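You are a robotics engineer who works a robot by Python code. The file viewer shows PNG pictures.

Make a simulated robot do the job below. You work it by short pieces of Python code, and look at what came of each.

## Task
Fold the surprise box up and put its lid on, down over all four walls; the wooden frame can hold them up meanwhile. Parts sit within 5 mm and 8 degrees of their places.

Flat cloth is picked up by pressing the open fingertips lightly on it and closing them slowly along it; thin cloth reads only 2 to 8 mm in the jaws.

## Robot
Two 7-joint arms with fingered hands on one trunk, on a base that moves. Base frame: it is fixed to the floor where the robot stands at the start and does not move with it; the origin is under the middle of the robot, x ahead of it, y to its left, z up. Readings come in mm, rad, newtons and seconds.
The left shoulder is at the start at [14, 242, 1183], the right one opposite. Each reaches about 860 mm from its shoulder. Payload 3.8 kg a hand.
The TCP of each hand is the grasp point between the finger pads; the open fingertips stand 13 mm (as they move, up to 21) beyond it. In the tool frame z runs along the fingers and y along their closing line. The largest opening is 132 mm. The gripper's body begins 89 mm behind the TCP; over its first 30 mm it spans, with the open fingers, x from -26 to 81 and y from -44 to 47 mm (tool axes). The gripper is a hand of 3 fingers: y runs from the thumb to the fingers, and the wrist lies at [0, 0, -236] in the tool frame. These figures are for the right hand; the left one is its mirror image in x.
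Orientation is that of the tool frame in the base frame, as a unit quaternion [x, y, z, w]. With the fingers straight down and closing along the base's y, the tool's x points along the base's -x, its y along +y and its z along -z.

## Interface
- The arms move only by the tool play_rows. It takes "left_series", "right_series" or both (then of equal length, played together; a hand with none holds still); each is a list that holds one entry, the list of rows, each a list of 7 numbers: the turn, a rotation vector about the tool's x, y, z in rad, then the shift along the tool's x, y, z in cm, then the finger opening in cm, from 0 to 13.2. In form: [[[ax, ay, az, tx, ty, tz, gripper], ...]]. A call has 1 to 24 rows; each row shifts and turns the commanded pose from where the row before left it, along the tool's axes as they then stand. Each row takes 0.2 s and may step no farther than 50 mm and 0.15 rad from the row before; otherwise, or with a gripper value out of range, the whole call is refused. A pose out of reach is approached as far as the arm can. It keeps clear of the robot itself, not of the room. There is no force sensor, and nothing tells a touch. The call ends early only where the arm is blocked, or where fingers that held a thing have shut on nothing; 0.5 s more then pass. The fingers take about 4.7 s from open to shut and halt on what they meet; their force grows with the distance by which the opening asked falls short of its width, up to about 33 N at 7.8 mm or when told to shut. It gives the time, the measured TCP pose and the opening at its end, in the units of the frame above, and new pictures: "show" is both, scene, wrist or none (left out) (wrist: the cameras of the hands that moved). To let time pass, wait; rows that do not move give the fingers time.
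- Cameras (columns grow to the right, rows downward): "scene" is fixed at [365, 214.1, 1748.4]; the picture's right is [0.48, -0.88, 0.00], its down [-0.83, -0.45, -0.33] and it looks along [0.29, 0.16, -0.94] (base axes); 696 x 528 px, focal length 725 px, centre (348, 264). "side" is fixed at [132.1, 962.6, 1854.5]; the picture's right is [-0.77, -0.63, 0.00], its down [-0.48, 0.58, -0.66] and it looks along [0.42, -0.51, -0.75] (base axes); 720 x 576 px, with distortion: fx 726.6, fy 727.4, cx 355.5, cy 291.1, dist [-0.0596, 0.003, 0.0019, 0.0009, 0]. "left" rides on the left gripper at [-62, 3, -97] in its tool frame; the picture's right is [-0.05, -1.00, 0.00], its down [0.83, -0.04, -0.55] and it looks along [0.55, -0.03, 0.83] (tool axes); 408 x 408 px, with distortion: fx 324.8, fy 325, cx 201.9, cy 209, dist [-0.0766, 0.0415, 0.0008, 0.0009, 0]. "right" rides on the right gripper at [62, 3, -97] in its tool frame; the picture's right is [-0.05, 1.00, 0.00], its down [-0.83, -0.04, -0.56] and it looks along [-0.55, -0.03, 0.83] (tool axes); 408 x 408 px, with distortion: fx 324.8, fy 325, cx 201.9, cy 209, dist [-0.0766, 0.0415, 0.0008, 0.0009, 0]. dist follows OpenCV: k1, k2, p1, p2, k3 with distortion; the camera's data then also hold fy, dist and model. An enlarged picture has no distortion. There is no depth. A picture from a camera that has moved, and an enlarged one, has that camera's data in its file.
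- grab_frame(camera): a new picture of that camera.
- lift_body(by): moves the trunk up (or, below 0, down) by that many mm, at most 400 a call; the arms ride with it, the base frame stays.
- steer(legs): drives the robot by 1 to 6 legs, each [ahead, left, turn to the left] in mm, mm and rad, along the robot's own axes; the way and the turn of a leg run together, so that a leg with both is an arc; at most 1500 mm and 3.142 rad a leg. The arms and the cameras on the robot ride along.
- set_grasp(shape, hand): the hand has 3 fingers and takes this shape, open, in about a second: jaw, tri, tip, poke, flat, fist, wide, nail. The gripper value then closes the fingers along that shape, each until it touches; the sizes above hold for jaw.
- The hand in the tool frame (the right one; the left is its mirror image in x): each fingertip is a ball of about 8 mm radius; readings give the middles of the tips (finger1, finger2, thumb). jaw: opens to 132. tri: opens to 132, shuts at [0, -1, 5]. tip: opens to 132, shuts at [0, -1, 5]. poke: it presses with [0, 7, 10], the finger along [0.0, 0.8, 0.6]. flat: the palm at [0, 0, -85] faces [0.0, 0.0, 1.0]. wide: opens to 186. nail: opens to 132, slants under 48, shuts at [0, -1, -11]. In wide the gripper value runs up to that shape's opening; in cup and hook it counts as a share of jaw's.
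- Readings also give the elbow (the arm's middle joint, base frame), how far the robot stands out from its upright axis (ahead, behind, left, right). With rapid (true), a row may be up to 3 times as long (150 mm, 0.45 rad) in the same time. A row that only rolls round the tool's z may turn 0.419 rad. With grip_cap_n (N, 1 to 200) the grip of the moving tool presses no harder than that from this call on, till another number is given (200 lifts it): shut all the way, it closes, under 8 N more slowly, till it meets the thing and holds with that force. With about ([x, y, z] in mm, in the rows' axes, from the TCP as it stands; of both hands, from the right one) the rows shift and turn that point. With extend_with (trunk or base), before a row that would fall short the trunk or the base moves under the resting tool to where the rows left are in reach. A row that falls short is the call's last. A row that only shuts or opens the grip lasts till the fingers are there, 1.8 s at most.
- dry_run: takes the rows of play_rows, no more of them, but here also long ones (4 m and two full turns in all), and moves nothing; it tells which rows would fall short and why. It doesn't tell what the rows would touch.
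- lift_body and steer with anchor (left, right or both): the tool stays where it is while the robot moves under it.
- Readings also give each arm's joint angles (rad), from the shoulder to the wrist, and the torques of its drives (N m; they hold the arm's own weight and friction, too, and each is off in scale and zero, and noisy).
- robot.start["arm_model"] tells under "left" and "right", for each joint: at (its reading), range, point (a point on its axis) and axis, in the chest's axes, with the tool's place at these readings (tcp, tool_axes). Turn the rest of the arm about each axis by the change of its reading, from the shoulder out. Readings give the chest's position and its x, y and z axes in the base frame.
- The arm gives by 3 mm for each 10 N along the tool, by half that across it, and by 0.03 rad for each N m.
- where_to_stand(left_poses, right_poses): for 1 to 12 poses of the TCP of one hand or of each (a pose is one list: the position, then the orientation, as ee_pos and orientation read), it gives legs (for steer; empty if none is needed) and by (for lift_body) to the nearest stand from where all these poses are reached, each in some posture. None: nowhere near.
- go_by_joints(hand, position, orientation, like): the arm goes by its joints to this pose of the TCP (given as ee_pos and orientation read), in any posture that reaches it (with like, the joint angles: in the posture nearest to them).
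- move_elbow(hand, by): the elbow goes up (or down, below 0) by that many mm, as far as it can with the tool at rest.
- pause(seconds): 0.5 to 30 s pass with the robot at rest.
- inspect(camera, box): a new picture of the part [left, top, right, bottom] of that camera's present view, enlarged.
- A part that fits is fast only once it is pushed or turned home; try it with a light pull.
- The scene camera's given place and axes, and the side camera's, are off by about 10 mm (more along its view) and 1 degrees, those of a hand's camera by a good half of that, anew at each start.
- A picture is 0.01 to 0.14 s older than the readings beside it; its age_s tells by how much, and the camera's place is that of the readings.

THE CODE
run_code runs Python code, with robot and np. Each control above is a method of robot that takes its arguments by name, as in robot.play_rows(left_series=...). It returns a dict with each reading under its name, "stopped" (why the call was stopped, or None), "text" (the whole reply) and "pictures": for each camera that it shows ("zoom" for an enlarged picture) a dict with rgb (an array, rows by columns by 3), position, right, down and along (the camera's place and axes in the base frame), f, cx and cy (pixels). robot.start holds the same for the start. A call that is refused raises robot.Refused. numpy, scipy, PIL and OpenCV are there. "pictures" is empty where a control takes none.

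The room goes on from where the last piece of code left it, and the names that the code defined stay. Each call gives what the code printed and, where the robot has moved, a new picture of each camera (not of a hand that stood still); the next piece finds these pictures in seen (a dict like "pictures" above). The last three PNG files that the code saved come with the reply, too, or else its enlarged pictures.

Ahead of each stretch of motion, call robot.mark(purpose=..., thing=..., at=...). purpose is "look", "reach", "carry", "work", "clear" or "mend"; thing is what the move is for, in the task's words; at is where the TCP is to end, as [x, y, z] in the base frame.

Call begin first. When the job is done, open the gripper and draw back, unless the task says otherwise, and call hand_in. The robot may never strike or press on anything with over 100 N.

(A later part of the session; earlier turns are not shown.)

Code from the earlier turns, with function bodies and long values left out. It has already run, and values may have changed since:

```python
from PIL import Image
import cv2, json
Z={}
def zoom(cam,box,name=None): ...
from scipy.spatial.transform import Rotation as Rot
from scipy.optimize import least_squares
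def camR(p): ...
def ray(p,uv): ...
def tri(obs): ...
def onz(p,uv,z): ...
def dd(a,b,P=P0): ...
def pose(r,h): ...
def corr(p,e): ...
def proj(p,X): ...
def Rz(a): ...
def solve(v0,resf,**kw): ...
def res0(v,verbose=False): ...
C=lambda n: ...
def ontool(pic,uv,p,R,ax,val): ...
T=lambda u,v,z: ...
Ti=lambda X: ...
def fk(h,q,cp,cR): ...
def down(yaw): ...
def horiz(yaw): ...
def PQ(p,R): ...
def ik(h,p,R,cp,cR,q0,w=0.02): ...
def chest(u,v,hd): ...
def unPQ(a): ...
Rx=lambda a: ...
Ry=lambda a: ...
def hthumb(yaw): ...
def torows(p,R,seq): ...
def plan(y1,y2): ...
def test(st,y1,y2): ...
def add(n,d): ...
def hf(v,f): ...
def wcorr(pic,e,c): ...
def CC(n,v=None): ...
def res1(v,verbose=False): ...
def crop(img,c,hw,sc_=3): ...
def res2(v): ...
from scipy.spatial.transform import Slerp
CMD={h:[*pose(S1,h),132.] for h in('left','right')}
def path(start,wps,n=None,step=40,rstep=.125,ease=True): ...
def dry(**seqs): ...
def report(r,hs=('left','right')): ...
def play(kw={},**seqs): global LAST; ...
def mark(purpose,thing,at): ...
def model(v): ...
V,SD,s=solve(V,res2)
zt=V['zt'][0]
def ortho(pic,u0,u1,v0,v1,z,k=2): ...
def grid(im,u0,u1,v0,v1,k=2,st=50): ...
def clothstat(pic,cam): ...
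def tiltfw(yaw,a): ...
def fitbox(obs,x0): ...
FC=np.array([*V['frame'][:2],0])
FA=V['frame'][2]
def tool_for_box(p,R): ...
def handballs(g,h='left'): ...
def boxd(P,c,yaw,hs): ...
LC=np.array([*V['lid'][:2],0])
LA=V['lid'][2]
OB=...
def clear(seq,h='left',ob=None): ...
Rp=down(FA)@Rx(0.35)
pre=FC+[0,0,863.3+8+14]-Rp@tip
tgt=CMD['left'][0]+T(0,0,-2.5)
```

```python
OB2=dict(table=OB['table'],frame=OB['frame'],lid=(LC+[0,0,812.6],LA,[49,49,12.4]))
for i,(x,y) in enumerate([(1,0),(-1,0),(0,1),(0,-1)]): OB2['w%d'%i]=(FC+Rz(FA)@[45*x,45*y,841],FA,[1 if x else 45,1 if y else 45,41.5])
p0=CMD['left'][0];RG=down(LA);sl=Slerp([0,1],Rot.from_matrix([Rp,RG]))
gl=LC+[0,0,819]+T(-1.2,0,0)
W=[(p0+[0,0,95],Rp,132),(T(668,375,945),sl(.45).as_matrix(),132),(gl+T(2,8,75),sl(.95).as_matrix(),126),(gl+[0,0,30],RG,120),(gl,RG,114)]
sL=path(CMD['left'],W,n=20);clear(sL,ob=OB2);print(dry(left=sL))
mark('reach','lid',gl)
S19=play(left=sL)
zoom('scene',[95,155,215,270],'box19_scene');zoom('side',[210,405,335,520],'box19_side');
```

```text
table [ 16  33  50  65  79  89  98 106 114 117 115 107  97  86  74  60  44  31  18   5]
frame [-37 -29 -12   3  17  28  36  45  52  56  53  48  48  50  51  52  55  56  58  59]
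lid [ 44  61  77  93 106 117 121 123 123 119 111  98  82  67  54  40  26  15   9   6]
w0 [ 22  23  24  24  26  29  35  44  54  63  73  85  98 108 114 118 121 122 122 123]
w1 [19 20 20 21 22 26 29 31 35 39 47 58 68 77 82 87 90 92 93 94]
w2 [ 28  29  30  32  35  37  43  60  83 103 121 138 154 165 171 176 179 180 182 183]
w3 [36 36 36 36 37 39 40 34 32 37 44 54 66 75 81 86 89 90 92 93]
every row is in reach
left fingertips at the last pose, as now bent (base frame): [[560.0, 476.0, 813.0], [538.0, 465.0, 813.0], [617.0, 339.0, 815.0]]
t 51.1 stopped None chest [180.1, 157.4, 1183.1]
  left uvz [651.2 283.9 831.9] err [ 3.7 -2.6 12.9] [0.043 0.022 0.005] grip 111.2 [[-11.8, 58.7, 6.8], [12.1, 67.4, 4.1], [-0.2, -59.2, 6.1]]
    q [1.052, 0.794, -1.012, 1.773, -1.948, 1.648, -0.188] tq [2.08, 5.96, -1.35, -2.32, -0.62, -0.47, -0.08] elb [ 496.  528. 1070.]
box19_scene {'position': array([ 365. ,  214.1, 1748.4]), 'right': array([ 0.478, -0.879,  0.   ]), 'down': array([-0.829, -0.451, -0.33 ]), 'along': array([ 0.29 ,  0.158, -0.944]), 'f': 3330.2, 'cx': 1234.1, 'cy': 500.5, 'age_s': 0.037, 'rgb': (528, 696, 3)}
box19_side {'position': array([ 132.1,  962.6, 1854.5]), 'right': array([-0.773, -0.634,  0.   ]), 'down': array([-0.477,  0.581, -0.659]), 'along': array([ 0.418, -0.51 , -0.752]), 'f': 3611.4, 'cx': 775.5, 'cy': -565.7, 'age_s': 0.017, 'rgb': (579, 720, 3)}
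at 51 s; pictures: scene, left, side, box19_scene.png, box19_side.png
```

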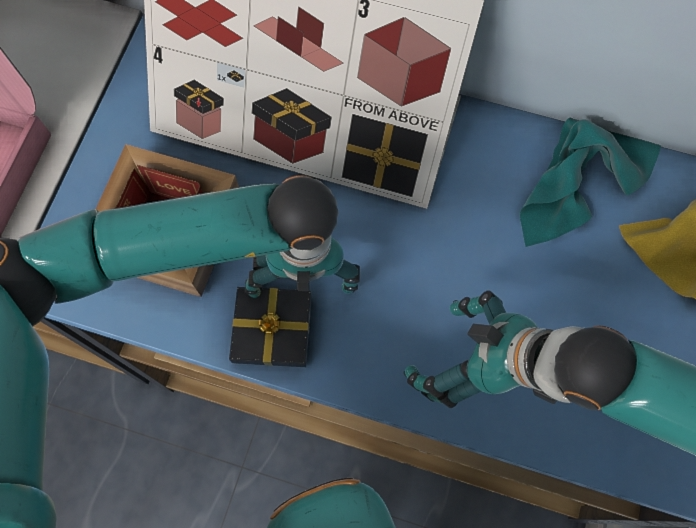

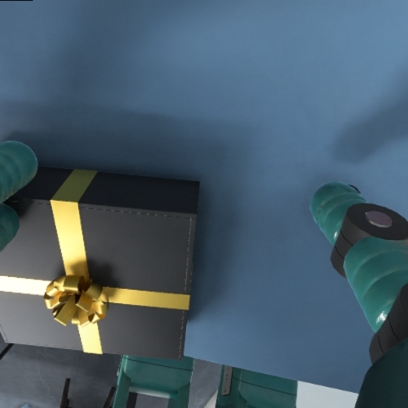

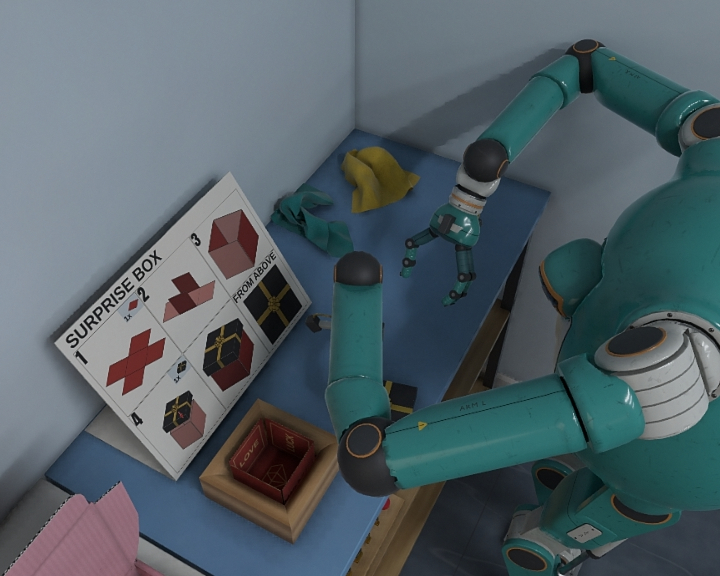

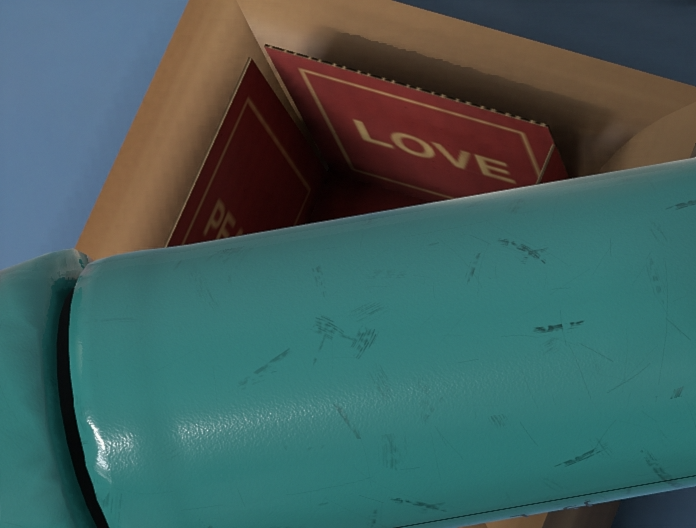

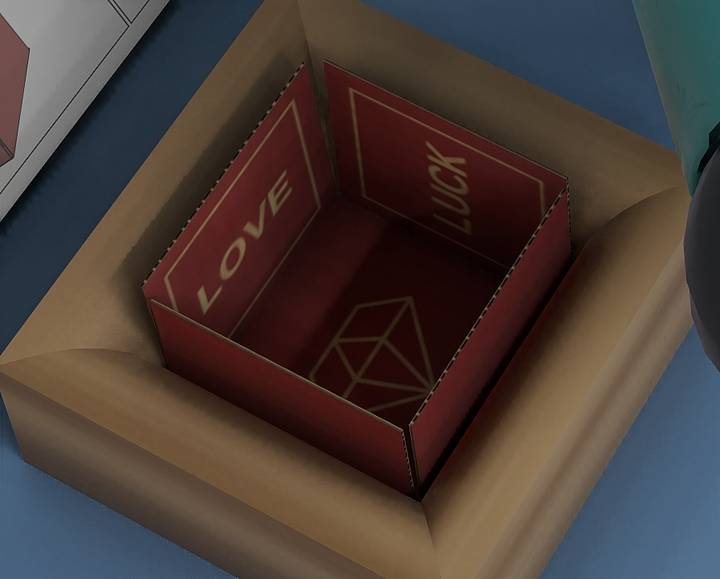

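```python
tgt=CMD['left'][0]+[0,0,48]
mark('mend','lid',tgt)
S20=play(left=path(CMD['left'],[(tgt,RG,120)],n=5))
zoom('scene',[215,275,325,380],'lid20_scene');zoom('right',[190,90,408,260],'lid20_right');
```

```text
t 53.1 stopped None chest [180.4, 161.5, 1183.3]
  left uvz [648.2 288.  867. ] err [0.7 1.5 0. ] [-0.006  0.004  0.005] grip 118.6 [[-12.0, 67.6, 4.7], [11.7, 68.6, 5.0], [-0.3, -68.9, 3.4]]
    q [1.072, 0.855, -0.953, 1.85, -1.88, 1.662, -0.176] tq [13.1, 4.45, 6.41, 1.57, -0.12, -0.03, -0.04] elb [ 492.  543. 1087.]
lid20_scene {'position': array([ 365. ,  214.1, 1748.4]), 'right': array([ 0.478, -0.879,  0.   ]), 'down': array([-0.829, -0.451, -0.33 ]), 'along': array([ 0.29 ,  0.158, -0.944]), 'f': 3647.4, 'cx': 740.2, 'cy': -55.3, 'age_s': 0.02, 'rgb': (528, 696, 3)}
lid20_right {'position': array([573.1, 109.1, 950.3]), 'right': array([-0.997,  0.073,  0.027]), 'down': array([0.052, 0.374, 0.926]), 'along': array([ 0.057,  0.924, -0.377]), 'f': 590.9, 'cx': 21.8, 'cy': 268.1, 'age_s': 0.043, 'rgb': (408, 408, 3)}
at 53 s; pictures: scene, left, side, lid20_scene.png, lid20_right.png
```

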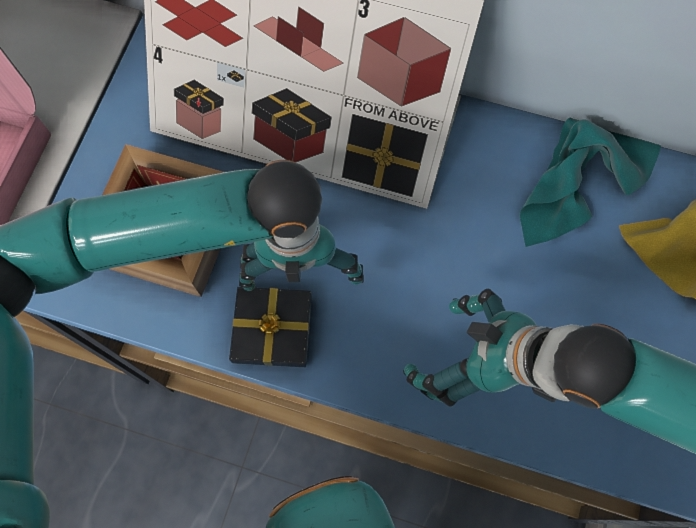

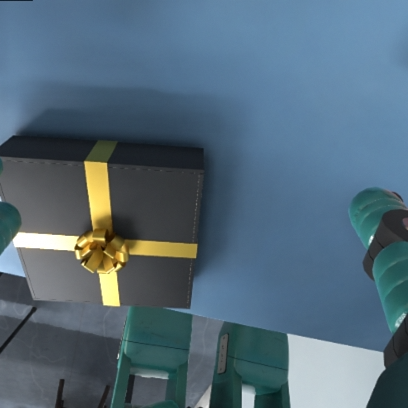

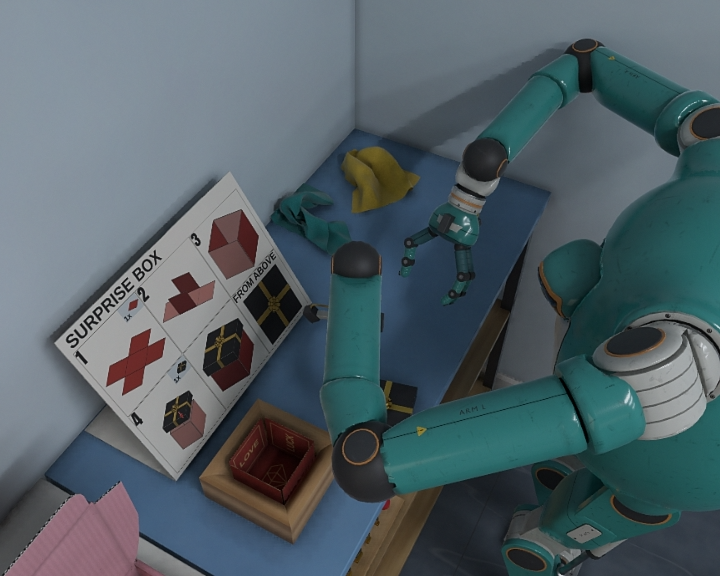

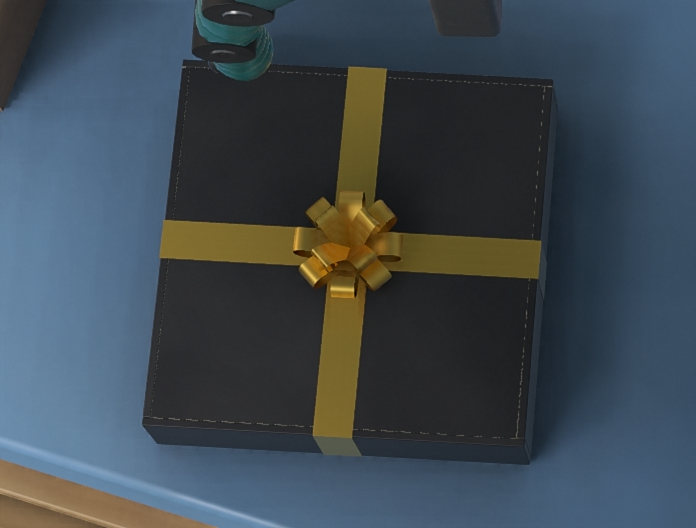

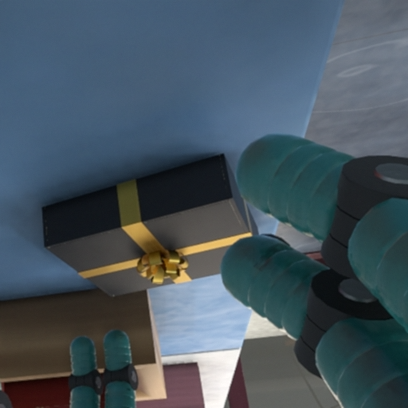

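```python
lw,lh=V['lid'][3:5]
LM=dict(l1=(lw,lw,0),l2=(lw,-lw,0),l3=(-lw,-lw,0),l4=(-lw,lw,0),l1b=(lw,lw,-lh),l2b=(lw,-lw,-lh),l3b=(-lw,-lw,-lh),l4b=(-lw,lw,-lh))
o=dict(l1=(183,60),l2=(554,80),l3=(527,446),l4=(142,426),l4b=(158,444),l3b=(530,465))
s=least_squares(lambda x:np.concatenate([proj(CC('lid20_scene'),np.array([x[0],x[1],zt+lh])+Rz(x[2])@LM[k])[0]-uv for k,uv in o.items()]),[520,420,.45])
print(s.x,Ti([*s.x[:2],0]),s.fun,lw,lh)
LC2=np.array([*s.x[:2],0]);LA2=s.x[2];Z['s20_left']=seen['left']
toF=lambda X:Rz(-FA)@(np.array(X)-FC)
for a,b in[((266,45),(144,285)),((548,124),(303,63)),((251,58),(150,298)),((556,144),(324,61))]:
    X,e=tri([(CC('box19_scene'),a),(CC('box19_side'),b)]);print(toF(X),e)
for uv in[(303,63),(144,285),(324,61),(566,179),(568,184),(411,426),(403,430),(150,298)]: print(uv,toF(onz(CC('box19_side'),uv,881.5)))
zoom('side',[228,410,328,505],'box20_side');
```

```text
[515.935 419.425   0.443] [586.803 312.68    0.   ] [ 0.801  0.107 -0.973 -0.49  -2.058  0.554  1.211 -0.434  0.295  0.4    0.751 -0.078] 48.94748417732764 24.59828766018937
[ 47.947  43.653 881.055] [0.069 0.069]
[ 48.717 -43.204 880.714] [0.084 0.084]
[ 43.404  46.34  880.949] [0.448 0.448]
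[ 43.798 -47.356 879.819] [0.142 0.142]
(303, 63) [ 48.289 -42.818 881.5  ]
(144, 285) [ 47.682  43.833 881.5  ]
(324, 61) [ 42.935 -46.531 881.5  ]
(566, 179) [-44.506 -46.467 881.5  ]
(568, 184) [-45.913 -45.274 881.5  ]
(411, 426) [-46.171  44.429 881.5  ]
(403, 430) [-44.802  46.58  881.5  ]
(150, 298) [ 43.657  46.509 881.5  ]
box20_side {'position': array([ 132.1,  962.6, 1854.5]), 'right': array([-0.773, -0.634,  0.   ]), 'down': array([-0.477,  0.581, -0.659]), 'along': array([ 0.418, -0.51 , -0.752]), 'f': 4380.3, 'cx': 829.9, 'cy': -716.5, 'age_s': 0.033, 'rgb': (579, 720, 3)}
at 53 s; pictures: box20_side.png
```

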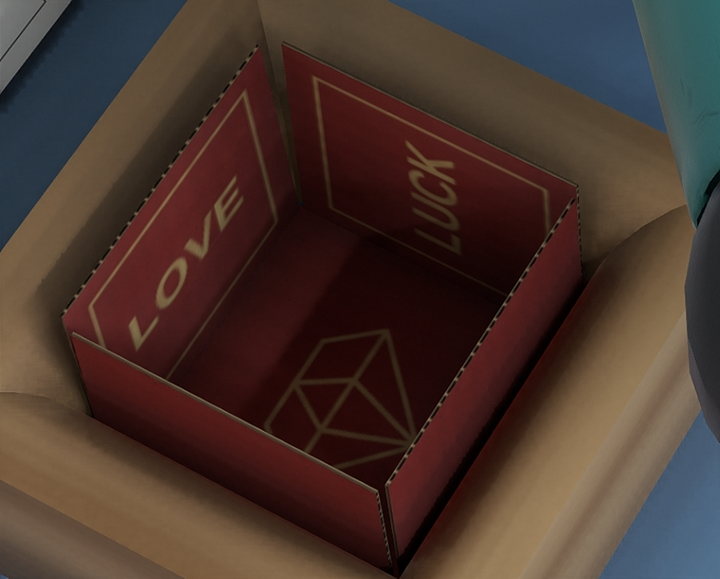

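```python
RG=down(LA2-.004)
gl=LC2+[0,0,819]+T(-1.0,0,0)
mark('reach','lid',gl)
S21=play(left=path(CMD['left'],[(gl+T(12,-5,44),RG,120),(gl+[0,0,28],RG,120)],n=6))
```

```text
t 55.3 stopped None chest [180.4, 161.5, 1183.3]
  left uvz [587.  312.5 846.7] err [ 1.2 -0.2 -0.3] [-0.006  0.004 -0.001] grip 118.6 [[-12.0, 67.6, 4.7], [11.7, 68.6, 5.0], [-0.3, -68.9, 3.4]]
    q [0.939, 0.981, -0.958, 2.089, -1.916, 1.618, -0.12] tq [11.89, 5.5, 6.22, 1.68, 0.09, 0.02, -0.05] elb [ 455.  583. 1080.]
at 55 s; pictures: scene, left, side
```

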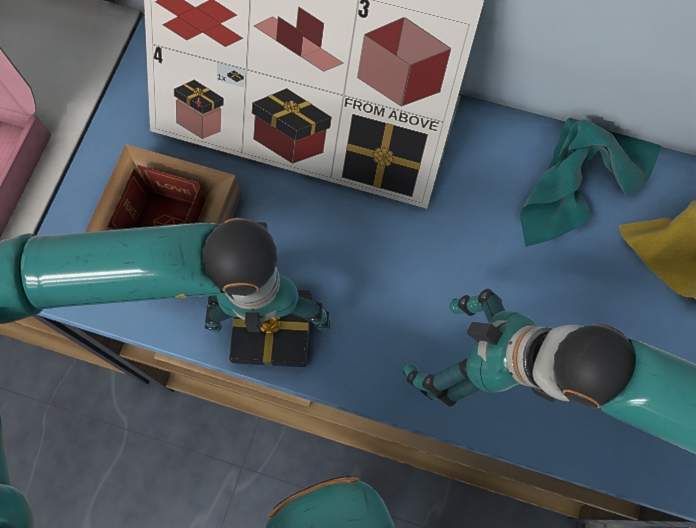

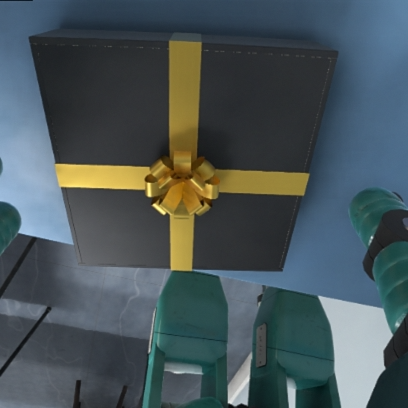

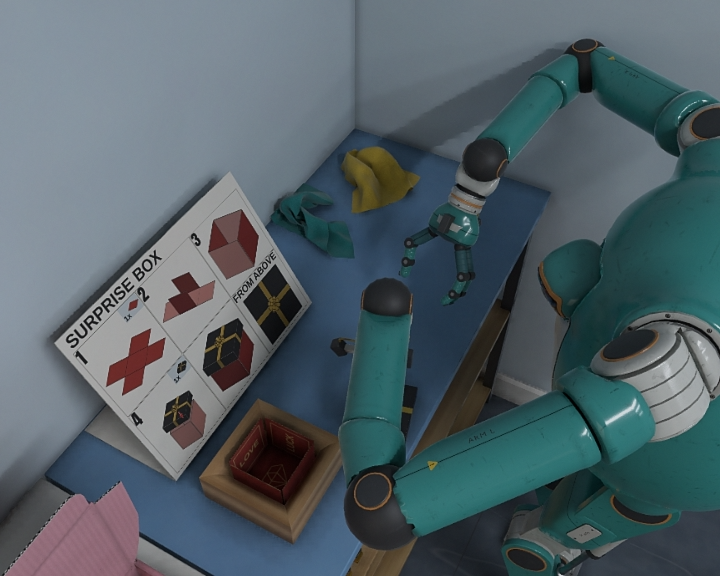

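```python
Z['s21_left']=seen['left']
zoom('scene',[100,150,220,245],'box21_scene');zoom('right',[175,235,265,300],'box21_right')
mark('reach','lid',gl)
S22=play(kw=dict(grip_cap_n=16),left=path(CMD['left'],[(gl,RG,112)],n=4)+[(gl,RG,86),(gl,RG,86)])
```

```text
box21_scene {'position': array([ 365. ,  214.1, 1748.4]), 'right': array([ 0.478, -0.879,  0.   ]), 'down': array([-0.829, -0.451, -0.33 ]), 'along': array([ 0.29 ,  0.158, -0.944]), 'f': 4031.3, 'cx': 1392.9, 'cy': 633.6, 'age_s': 0.019, 'rgb': (528, 696, 3)}
box21_right {'position': array([573.1, 109.1, 950. ]), 'right': array([-0.997,  0.073,  0.027]), 'down': array([0.052, 0.374, 0.926]), 'along': array([ 0.057,  0.924, -0.377]), 'f': 1461.9, 'cx': 121.9, 'cy': -60.7, 'age_s': 0.042, 'rgb': (408, 408, 3)}
t 57.7 stopped None chest [180.4, 161.5, 1183.3]
  left uvz [587.7 311.9 818.7] err [ 1.9 -0.8 -0.3] [-0.006  0.004 -0.001] grip 93.0 [[-12.2, 55.0, 5.3], [12.2, 55.2, 5.0], [0.4, -54.9, 4.7]]
    q [0.902, 0.958, -0.993, 2.051, -1.977, 1.574, -0.141] tq [11.71, 4.46, 5.75, 2.16, -0.01, 0.1, 0.01] elb [ 453.  580. 1062.]
at 58 s; pictures: scene, left, side, box21_scene.png, box21_right.png
```

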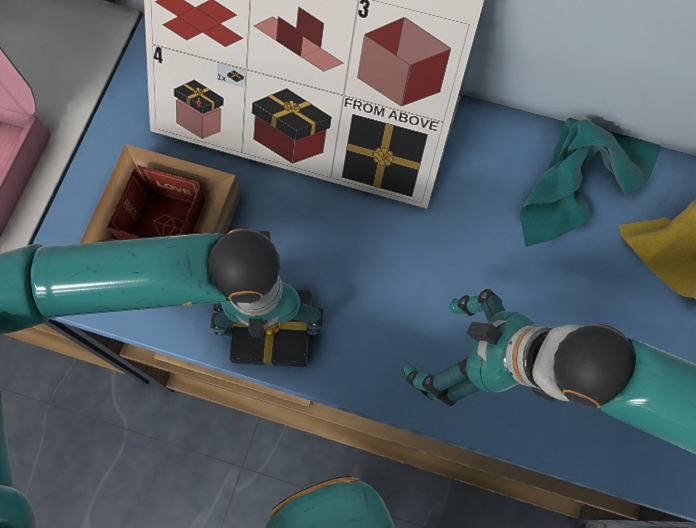

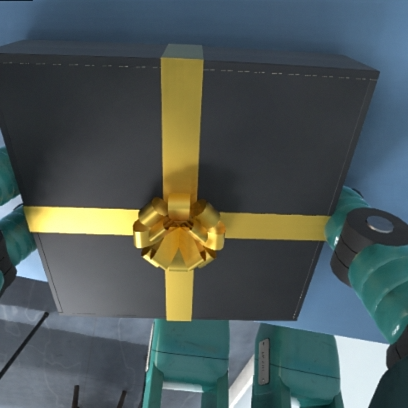

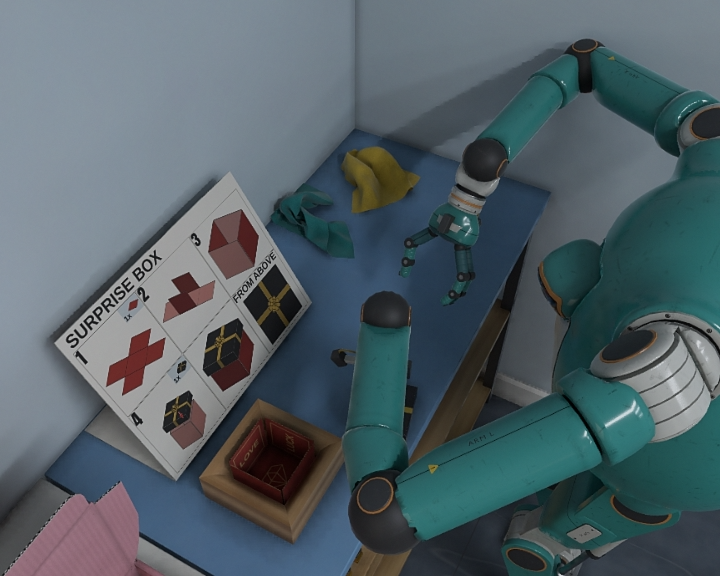

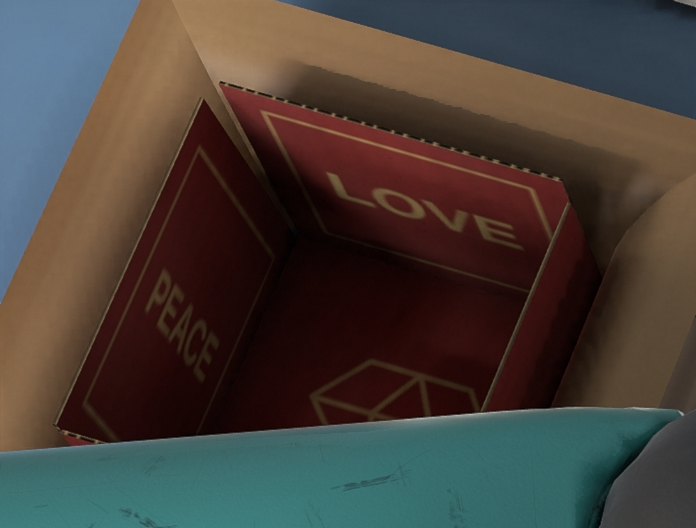

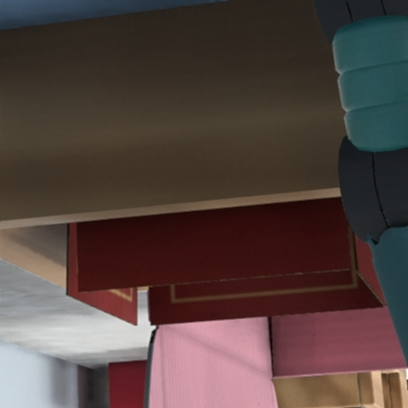

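```python
Z['s22_left']=seen['left']
plid,Rlid=LC2+[0,0,zt+lh],Rz(LA2)
lrelp,lrelR=Rlid.T@(CMD['left'][0]-plid),Rlid.T@CMD['left'][1]
li=lw-1.5;K=np.array([li,li,-lh]);ZW=880.7
def lidpose(kx,ky,kz,th):
    R=Rz(FA)@Rot.from_rotvec([-th,th,0]).as_matrix()
    return FC+Rz(FA)@[kx,ky,0]+[0,0,kz]-R@K,R
def toolpose(kx,ky,kz,th,g=86):
    p,R=lidpose(kx,ky,kz,th);return p+R@lrelp,R@lrelR,g
hov=toolpose(52.5,50.5,ZW+7,.115)
p0=CMD['left'][0];sl=Slerp([0,1],Rot.from_matrix([RG,hov[1]]))
W=[(p0+T(1,2,45),RG,86),(p0+T(20,40,112),sl(.25).as_matrix(),86),(hov[0]+T(-8,-16,20),sl(.92).as_matrix(),86),hov]
sL=path(CMD['left'],W,n=18)
g=np.array([[x,y,-lh] for x in np.linspace(-lw,lw,9) for y in np.linspace(-lw,lw,9)])
def lidof(p,R): Rl=R@lrelR.T;return p-Rl@lrelp,Rl
print([int(min(boxd(lidof(p,R)[0]+g@lidof(p,R)[1].T,*o).min() for k,o in OB2.items() if k not in('lid','table'))) for p,R,_ in sL])
print(dry(left=sL))
mark('carry','lid',hov[0])
S23=play(left=sL)
zoom('scene',[85,145,225,270],'lid23_scene');zoom('right',[170,235,275,320],'lid23_right');zoom('side',[215,385,335,505],'lid23_side');
```

```text
[47, 47, 46, 44, 40, 42, 47, 48, 37, 28, 28, 29, 31, 29, 26, 25, 18, 7]
every row is in reach
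left fingertips at the last pose, as now bent (base frame): [[579.0, 684.0, 903.0], [555.0, 680.0, 906.0], [589.0, 575.0, 918.0]]
t 61.8 stopped None chest [180.5, 161.5, 1183.3]
  left uvz [689.  506.6 915.6] err [ 2.5  0.2 -1.5] [-0.006  0.     0.005] grip 92.9 [[-11.6, 54.5, 5.0], [11.8, 54.6, 4.4], [0.4, -54.9, 4.7]]
    q [0.997, 1.21, -0.775, 1.45, -1.567, 1.663, -1.159] tq [12.66, 8.81, 6.86, 1.19, 0.1, 0.01, 0.03] elb [ 433.  624. 1143.]
lid23_scene {'position': array([ 365. ,  214.1, 1748.4]), 'right': array([ 0.478, -0.879,  0.   ]), 'down': array([-0.829, -0.451, -0.33 ]), 'along': array([ 0.29 ,  0.158, -0.944]), 'f': 3063.8, 'cx': 1163.2, 'cy': 502.7, 'age_s': 0.035, 'rgb': (528, 696, 3)}
lid23_right {'position': array([573.1, 109.2, 950. ]), 'right': array([-0.997,  0.072,  0.027]), 'down': array([0.052, 0.374, 0.926]), 'along': array([ 0.057,  0.924, -0.377]), 'f': 1249.3, 'cx': 123.7, 'cy': -61.7, 'age_s': 0.025, 'rgb': (408, 408, 3)}
lid23_side {'position': array([ 132.1,  962.6, 1854.5]), 'right': array([-0.773, -0.634,  0.   ]), 'down': array([-0.477,  0.581, -0.659]), 'along': array([ 0.418, -0.51 , -0.752]), 'f': 3471.5, 'cx': 747.0, 'cy': -448.3, 'age_s': 0.049, 'rgb': (579, 720, 3)}
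at 62 s; pictures: scene, left, side, lid23_scene.png, lid23_right.png, lid23_side.png
```

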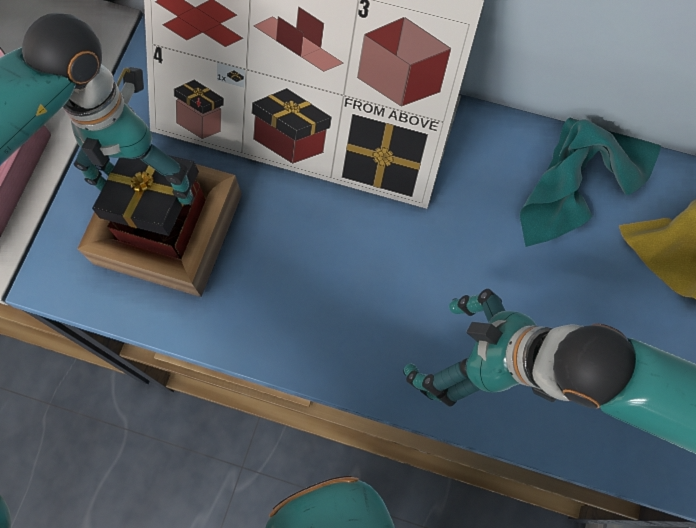

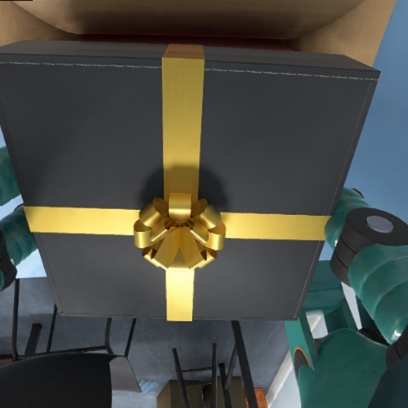

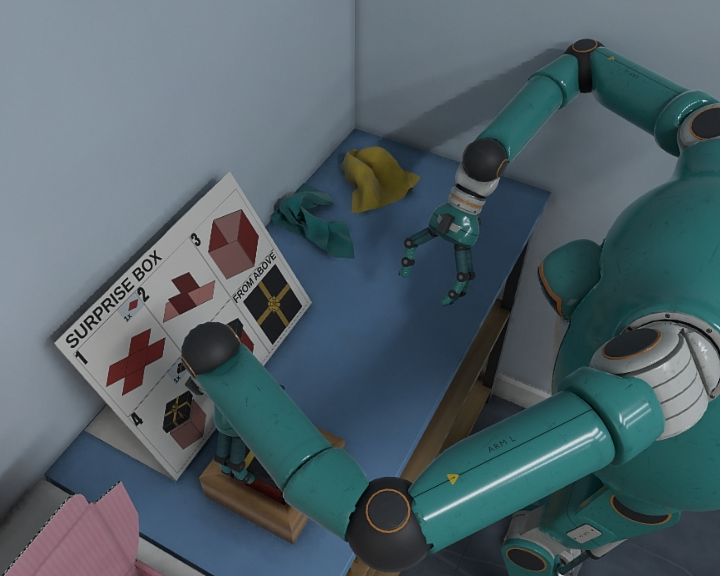

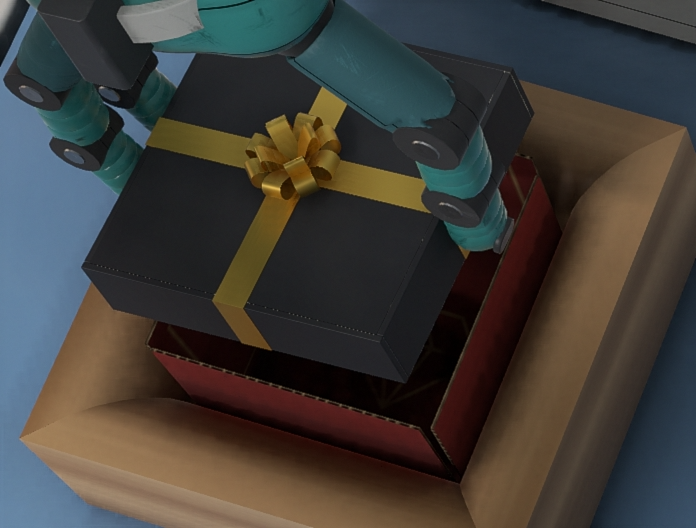

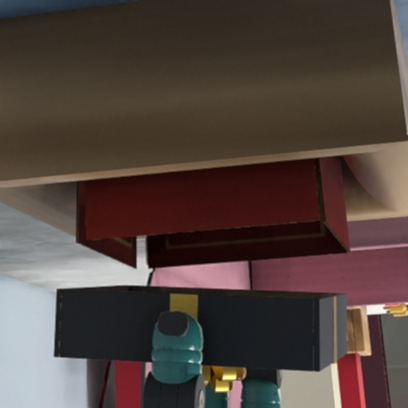

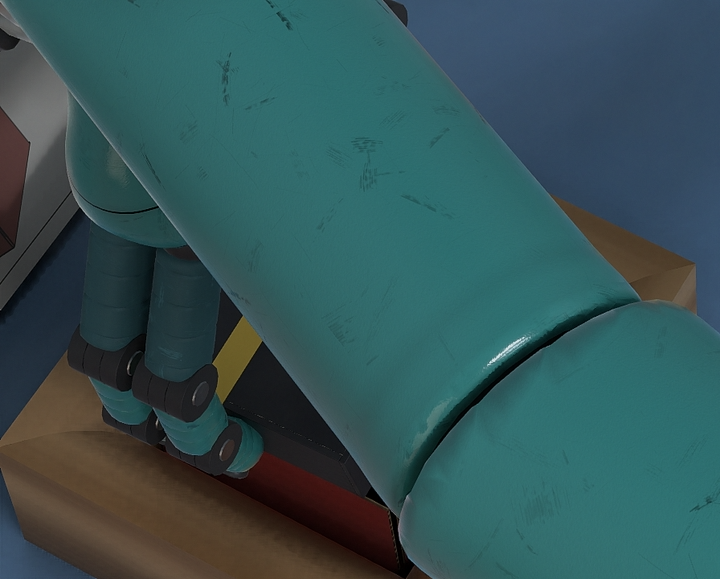

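```python
fromF=lambda x,y,z:FC+Rz(FA)@[x,y,0]+[0,0,z]
for uv in[(219,83),(563,180),(201,98),(57,425),(568,204)]: print(toF(onz(CC('box21_scene'),uv,ZW)))
for uv in[(155,351),(421,428),(432,429),(536,172),(531,156),(148,344)]: print(toF(onz(CC('lid23_scene'),uv,ZW)))
WT=dict(love_k=fromF(48.5,-43.2,ZW),love_p=fromF(47.9,43.7,ZW),peace_l=fromF(43.4,46.3,ZW),luck_j=fromF(-44.3,-46.9,ZW),joy_p=fromF(-46.5,44,ZW))
def fitlid(obs,ref,guess):
    off={n:np.mean([np.array(uv)-proj(CC(n),X)[0] for X,uv in l],0) for n,l in ref.items()}
    for n,l in ref.items(): print(n,[(np.array(uv)-proj(CC(n),X)[0]).round(1) for X,uv in l])
    p0,R0=guess
    def f(x):
        R=Rot.from_rotvec(x[3:]).as_matrix()@R0
        return np.r_[np.concatenate([proj(CC(n),p0+x[:3]+R@LM[k])[0]+off.get(n,0)-uv for n,d in obs.items() for k,uv in d.items()]),x[3:]/.02]
    s=least_squares(f,np.zeros(6),x_scale='jac');x=s.x
    p,R=p0+x[:3],Rot.from_rotvec(x[3:]).as_matrix()@R0
    print('rms',np.sqrt(np.mean(s.fun**2)),'d',Rz(-FA)@x[:3],Rz(-FA)@x[3:])
    for sx,sy in((1,1),(1,-1),(-1,1),(-1,-1)): print(' inner corner',toF(p+R@[sx*li,sy*li,-lh]))
    return p,R
pL,RLd=fitlid({'lid23_scene':dict(l4=(81,267),l4b=(112,309),l3=(381,340),l3b=(405,382),l2=(513,67),l2b=(534,112)),
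 'lid23_right':dict(l2b=(56,289),l2=(54,356),l3b=(319,298),l3=(319,370),l4b=(346,294),l4=(346,353))},
 {'lid23_right':[(WT['love_k'],(77,241)),(WT['love_p'],(136,267)),(WT['peace_l'],(148,267)),(WT['luck_j'],(320,221)),(WT['joy_p'],(349,251))]},lidof(*CMD['left'][:2]))
im=Z['lid23_side']['rgb'].copy()
for k in('l4','l4b'): cv2.circle(im,tuple(proj(CC('lid23_side'),pL+RLd@LM[k])[0].round().astype(int)),2,(0,255,0),-1)
Image.fromarray(np.clip(crop(im,(330,470),90,4)*1.8,0,255).astype(np.uint8)).save('chk.png')
```

```text
[ 47.821  44.206 880.7  ]
[ 48.331 -43.533 880.7  ]
[ 42.877  46.768 880.7  ]
[-44.69   45.919 880.7  ]
[ 42.86  -46.918 880.7  ]
[-46.116  42.953 880.7  ]
[-45.359 -43.849 880.7  ]
[-44.674 -47.143 880.7  ]
[ 44.174 -46.318 880.7  ]
[ 48.823 -42.85  880.7  ]
[-44.632  45.915 880.7  ]
lid23_right [array([3.9, 0.4]), array([2.1, 0.3]), array([2.8, 0.4]), array([4.3, 2. ]), array([0.6, 0.6])]
rms 0.826922466484643 d [ 1.39   0.558 -1.424] [ 0.004 -0.011  0.002]
 inner corner [ 54.21   51.276 886.959]
 inner corner [ 54.859 -43.039 897.421]
 inner corner [-40.175  51.715 896.778]
 inner corner [-39.525 -42.599 907.24 ]
at 62 s; pictures: chk.png
```

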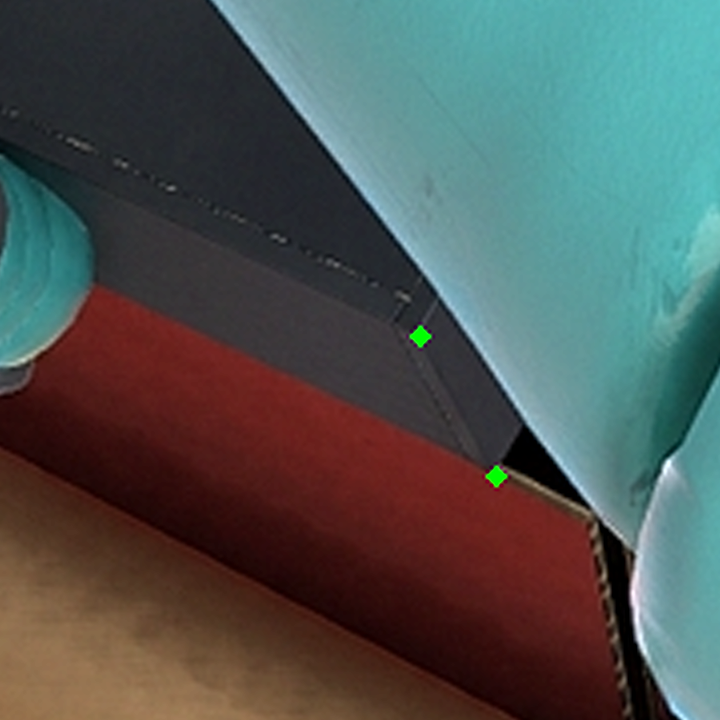

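```python
pL=pL+Rz(FA)@[.3,0,0]
lrelp,lrelR=RLd.T@(CMD['left'][0]-pL),RLd.T@CMD['left'][1]
sL=[toolpose(*a,.111) for a in[(54,51.2,ZW+4),(53.6,51,ZW+1),(53.2,50.8,ZW-2),(52.5,50.4,ZW-4.3),(50.6,49.2,ZW-5),(48.5,47.7,ZW-5),(46.5,46.2,ZW-5),(45.0,44.9,ZW-5)]]
mark('work','lid',sL[-1][0])
S24=play(left=sL)
zoom('scene',[85,145,225,270],'lid24_scene');zoom('right',[170,235,275,320],'lid24_right');zoom('side',[215,415,315,505],'lid24_side');
```

```text
t 63.5 stopped None chest [180.4, 161.5, 1183.3]
  left uvz [679.9 502.1 905.2] err [ 2.9  2.1 -1. ] [-0.001  0.     0.004] grip 92.9 [[-11.6, 54.5, 5.0], [11.8, 54.6, 4.4], [0.4, -54.9, 4.7]]
    q [0.972, 1.213, -0.782, 1.492, -1.573, 1.649, -1.129] tq [12.32, 9.07, 6.74, 1.07, 0.29, 0.11, 0.06] elb [ 427.  624. 1140.]
lid24_scene {'position': array([ 365. ,  214.1, 1748.4]), 'right': array([ 0.478, -0.879,  0.   ]), 'down': array([-0.829, -0.451, -0.33 ]), 'along': array([ 0.29 ,  0.158, -0.944]), 'f': 3063.8, 'cx': 1163.2, 'cy': 502.7, 'age_s': 0.018, 'rgb': (528, 696, 3)}
lid24_right {'position': array([573.1, 109.1, 949.9]), 'right': array([-0.997,  0.073,  0.028]), 'down': array([0.053, 0.374, 0.926]), 'along': array([ 0.057,  0.924, -0.377]), 'f': 1249.3, 'cx': 123.7, 'cy': -61.7, 'age_s': 0.041, 'rgb': (408, 408, 3)}
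lid24_side {'position': array([ 132.1,  962.6, 1854.5]), 'right': array([-0.773, -0.634,  0.   ]), 'down': array([-0.477,  0.581, -0.659]), 'along': array([ 0.418, -0.51 , -0.752]), 'f': 4618.0, 'cx': 938.7, 'cy': -787.4, 'age_s': 0.032, 'rgb': (579, 720, 3)}
at 64 s; pictures: scene, left, side, lid24_scene.png, lid24_right.png, lid24_side.png
```

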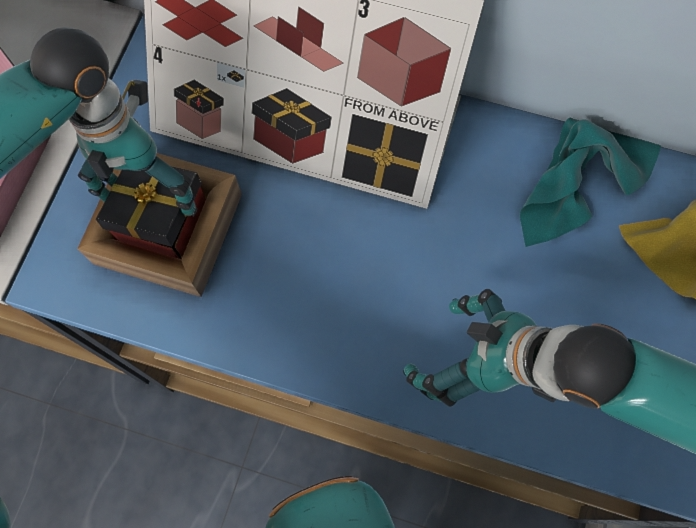

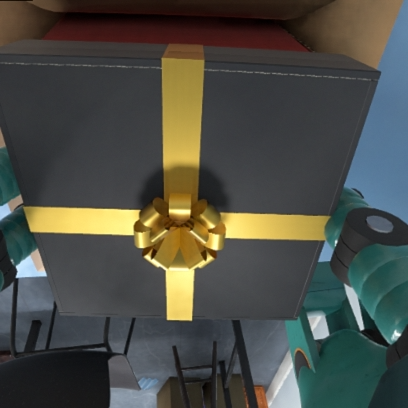

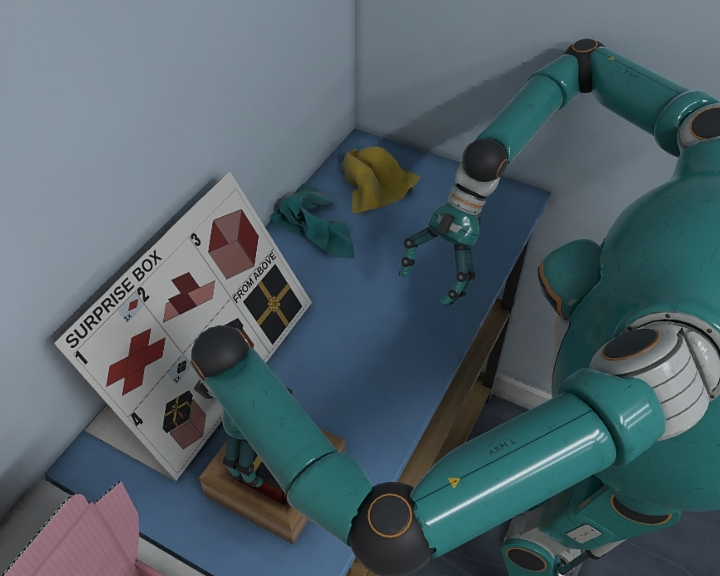

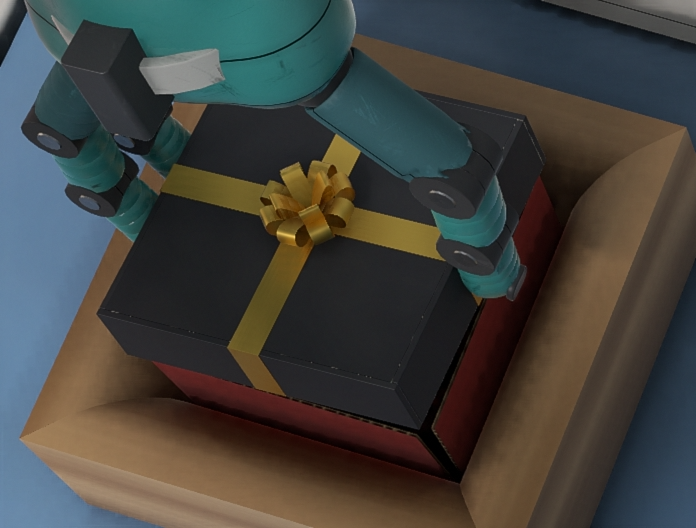

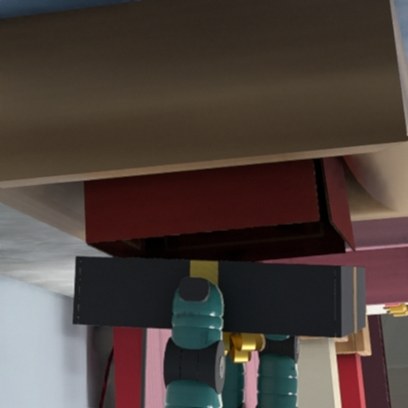

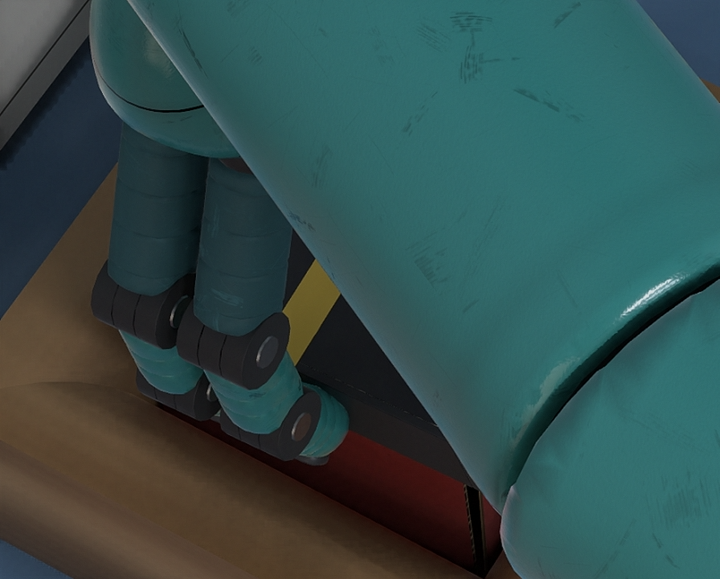

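```python
def enh(im,gm=.55): return (255*(im/255.)**gm).astype(np.uint8)
def tiles(n,pts,hw=30,k=6):
    out=[]
    for c in pts:
        t=enh(crop(Z[n]['rgb'],c,hw,k))
        for d in range(-hw,hw+1,10):
            x=(d+hw)*k;cv2.line(t,(x,0),(x,8),(255,255,0));cv2.line(t,(0,x),(8,x),(255,255,0))
            cv2.putText(t,str(c[0]+d),(x+2,20),0,.35,(255,255,0));cv2.putText(t,str(c[1]+d),(10,x+4),0,.35,(255,255,0))
        out.append(t)
    return np.hstack(out)
Image.fromarray(np.vstack([tiles('lid24_scene',[(110,335),(415,410),(530,145)],40,5),tiles('lid24_right',[(100,270),(335,245),(345,315)],40,5)])).save('chk.png')
pL,RLd=fitlid({'lid24_scene':dict(l4=(97,315),l4b=(128,356),l3=(394,388),l3b=(419,429),l2=(526,116),l2b=(546,160)),
 'lid24_right':dict(l2b=(75.5,256),l2=(72.5,323),l3b=(341,266),l3=(341,337),l4b=(365,268),l4=(365,327))},
 {'lid24_right':[(WT['love_k'],proj(CC('lid24_right'),WT['love_k'])[0]+[2.7,.7]+proj(CC('lid23_right'),WT['love_k'])[0]-proj(CC('lid24_right'),WT['love_k'])[0])]},lidof(*CMD['left'][:2]))
for uv in[(418,434),(300,402),(432,429),(470,333)]: print(toF(onz(CC('lid24_scene'),uv,ZW)))
```

```text
lid24_right [array([2.5, 0.4])]
rms 0.8386128870989652 d [-0.626  0.586  0.678] [0.001 0.001 0.003]
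 inner corner [ 44.219  45.648 876.388]
 inner corner [ 45.058 -48.676 886.746]
 inner corner [-50.082  45.973 886.989]
 inner corner [-49.242 -48.351 897.347]
[-47.423 -43.705 880.7  ]
[-48.413  -5.694 880.7  ]
[-44.674 -47.143 880.7  ]
[-12.17  -46.593 880.7  ]
at 64 s; pictures: chk.png
```

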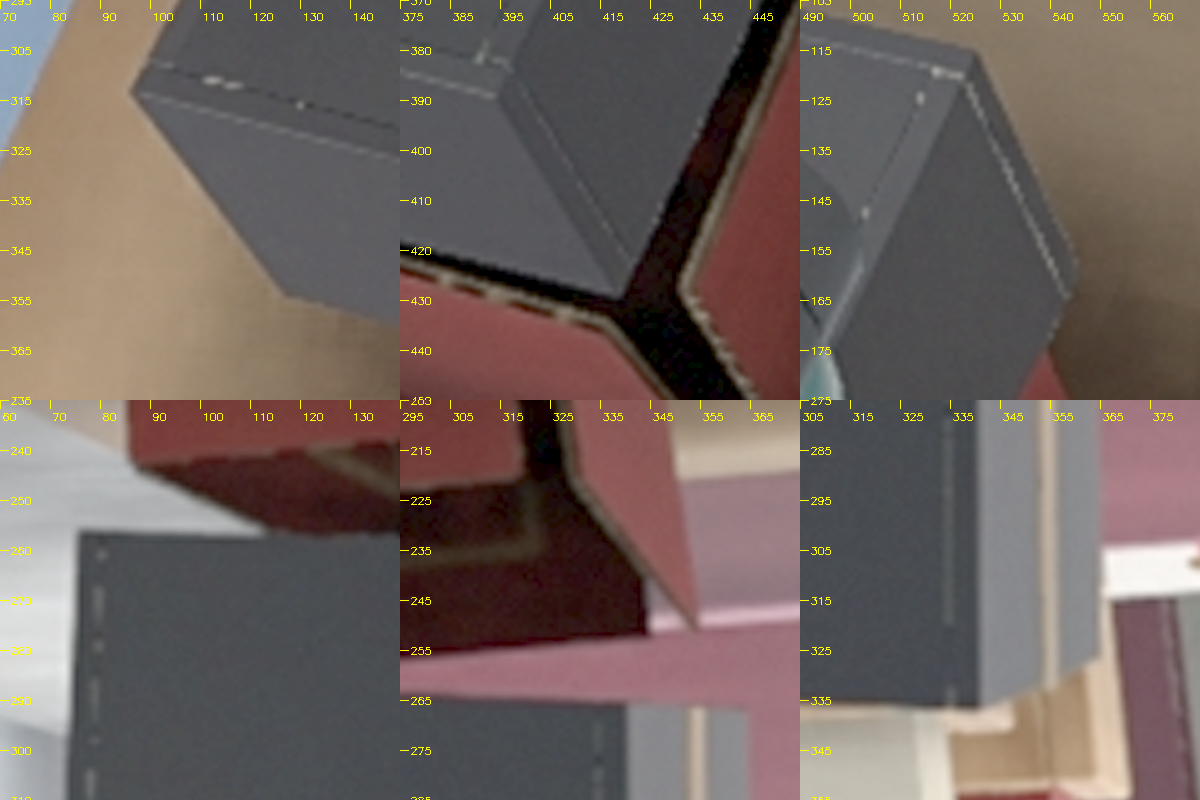

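```python
lrelp,lrelR=RLd.T@(CMD['left'][0]-pL),RLd.T@CMD['left'][1]
sL=[toolpose(*a) for a in[(43.7,45.1,876.5,.10),(43.2,44.6,876.6,.088),(42.8,44.1,876.7,.076)]]
mark('work','lid',sL[-1][0])
S25=play(left=sL)
zoom('scene',[85,145,225,270],'lid25_scene');zoom('right',[170,235,275,320],'lid25_right')
Image.fromarray(np.vstack([tiles('lid25_scene',[(120,345),(420,425),(535,160)],40,5),tiles('lid25_right',[(100,270),(335,245),(345,305)],40,5)])).save('chk.png')
```

```text
t 64.8 stopped None chest [180.5, 161.5, 1183.3]
  left uvz [676.3 498.5 902.2] err [ 1.8  0.9 -1. ] [-0.004  0.001  0.002] grip 92.7 [[-11.0, 55.9, 5.3], [12.0, 55.0, 5.2], [0.4, -54.9, 4.7]]
    q [0.953, 1.234, -0.782, 1.564, -1.606, 1.614, -1.089] tq [11.62, 7.93, 6.48, 1.05, 0.42, 0.14, -0.02] elb [ 419.  631. 1139.]
lid25_scene {'position': array([ 365. ,  214.1, 1748.4]), 'right': array([ 0.478, -0.879,  0.   ]), 'down': array([-0.829, -0.451, -0.33 ]), 'along': array([ 0.29 ,  0.158, -0.944]), 'f': 3063.8, 'cx': 1163.2, 'cy': 502.7, 'age_s': 0.018, 'rgb': (528, 696, 3)}
lid25_right {'position': array([573.1, 109.2, 949.8]), 'right': array([-0.997,  0.073,  0.028]), 'down': array([0.053, 0.374, 0.926]), 'along': array([ 0.057,  0.924, -0.377]), 'f': 1249.3, 'cx': 123.7, 'cy': -61.7, 'age_s': 0.041, 'rgb': (408, 408, 3)}
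at 65 s; pictures: scene, left, side, lid25_scene.png, lid25_right.png, chk.png
```

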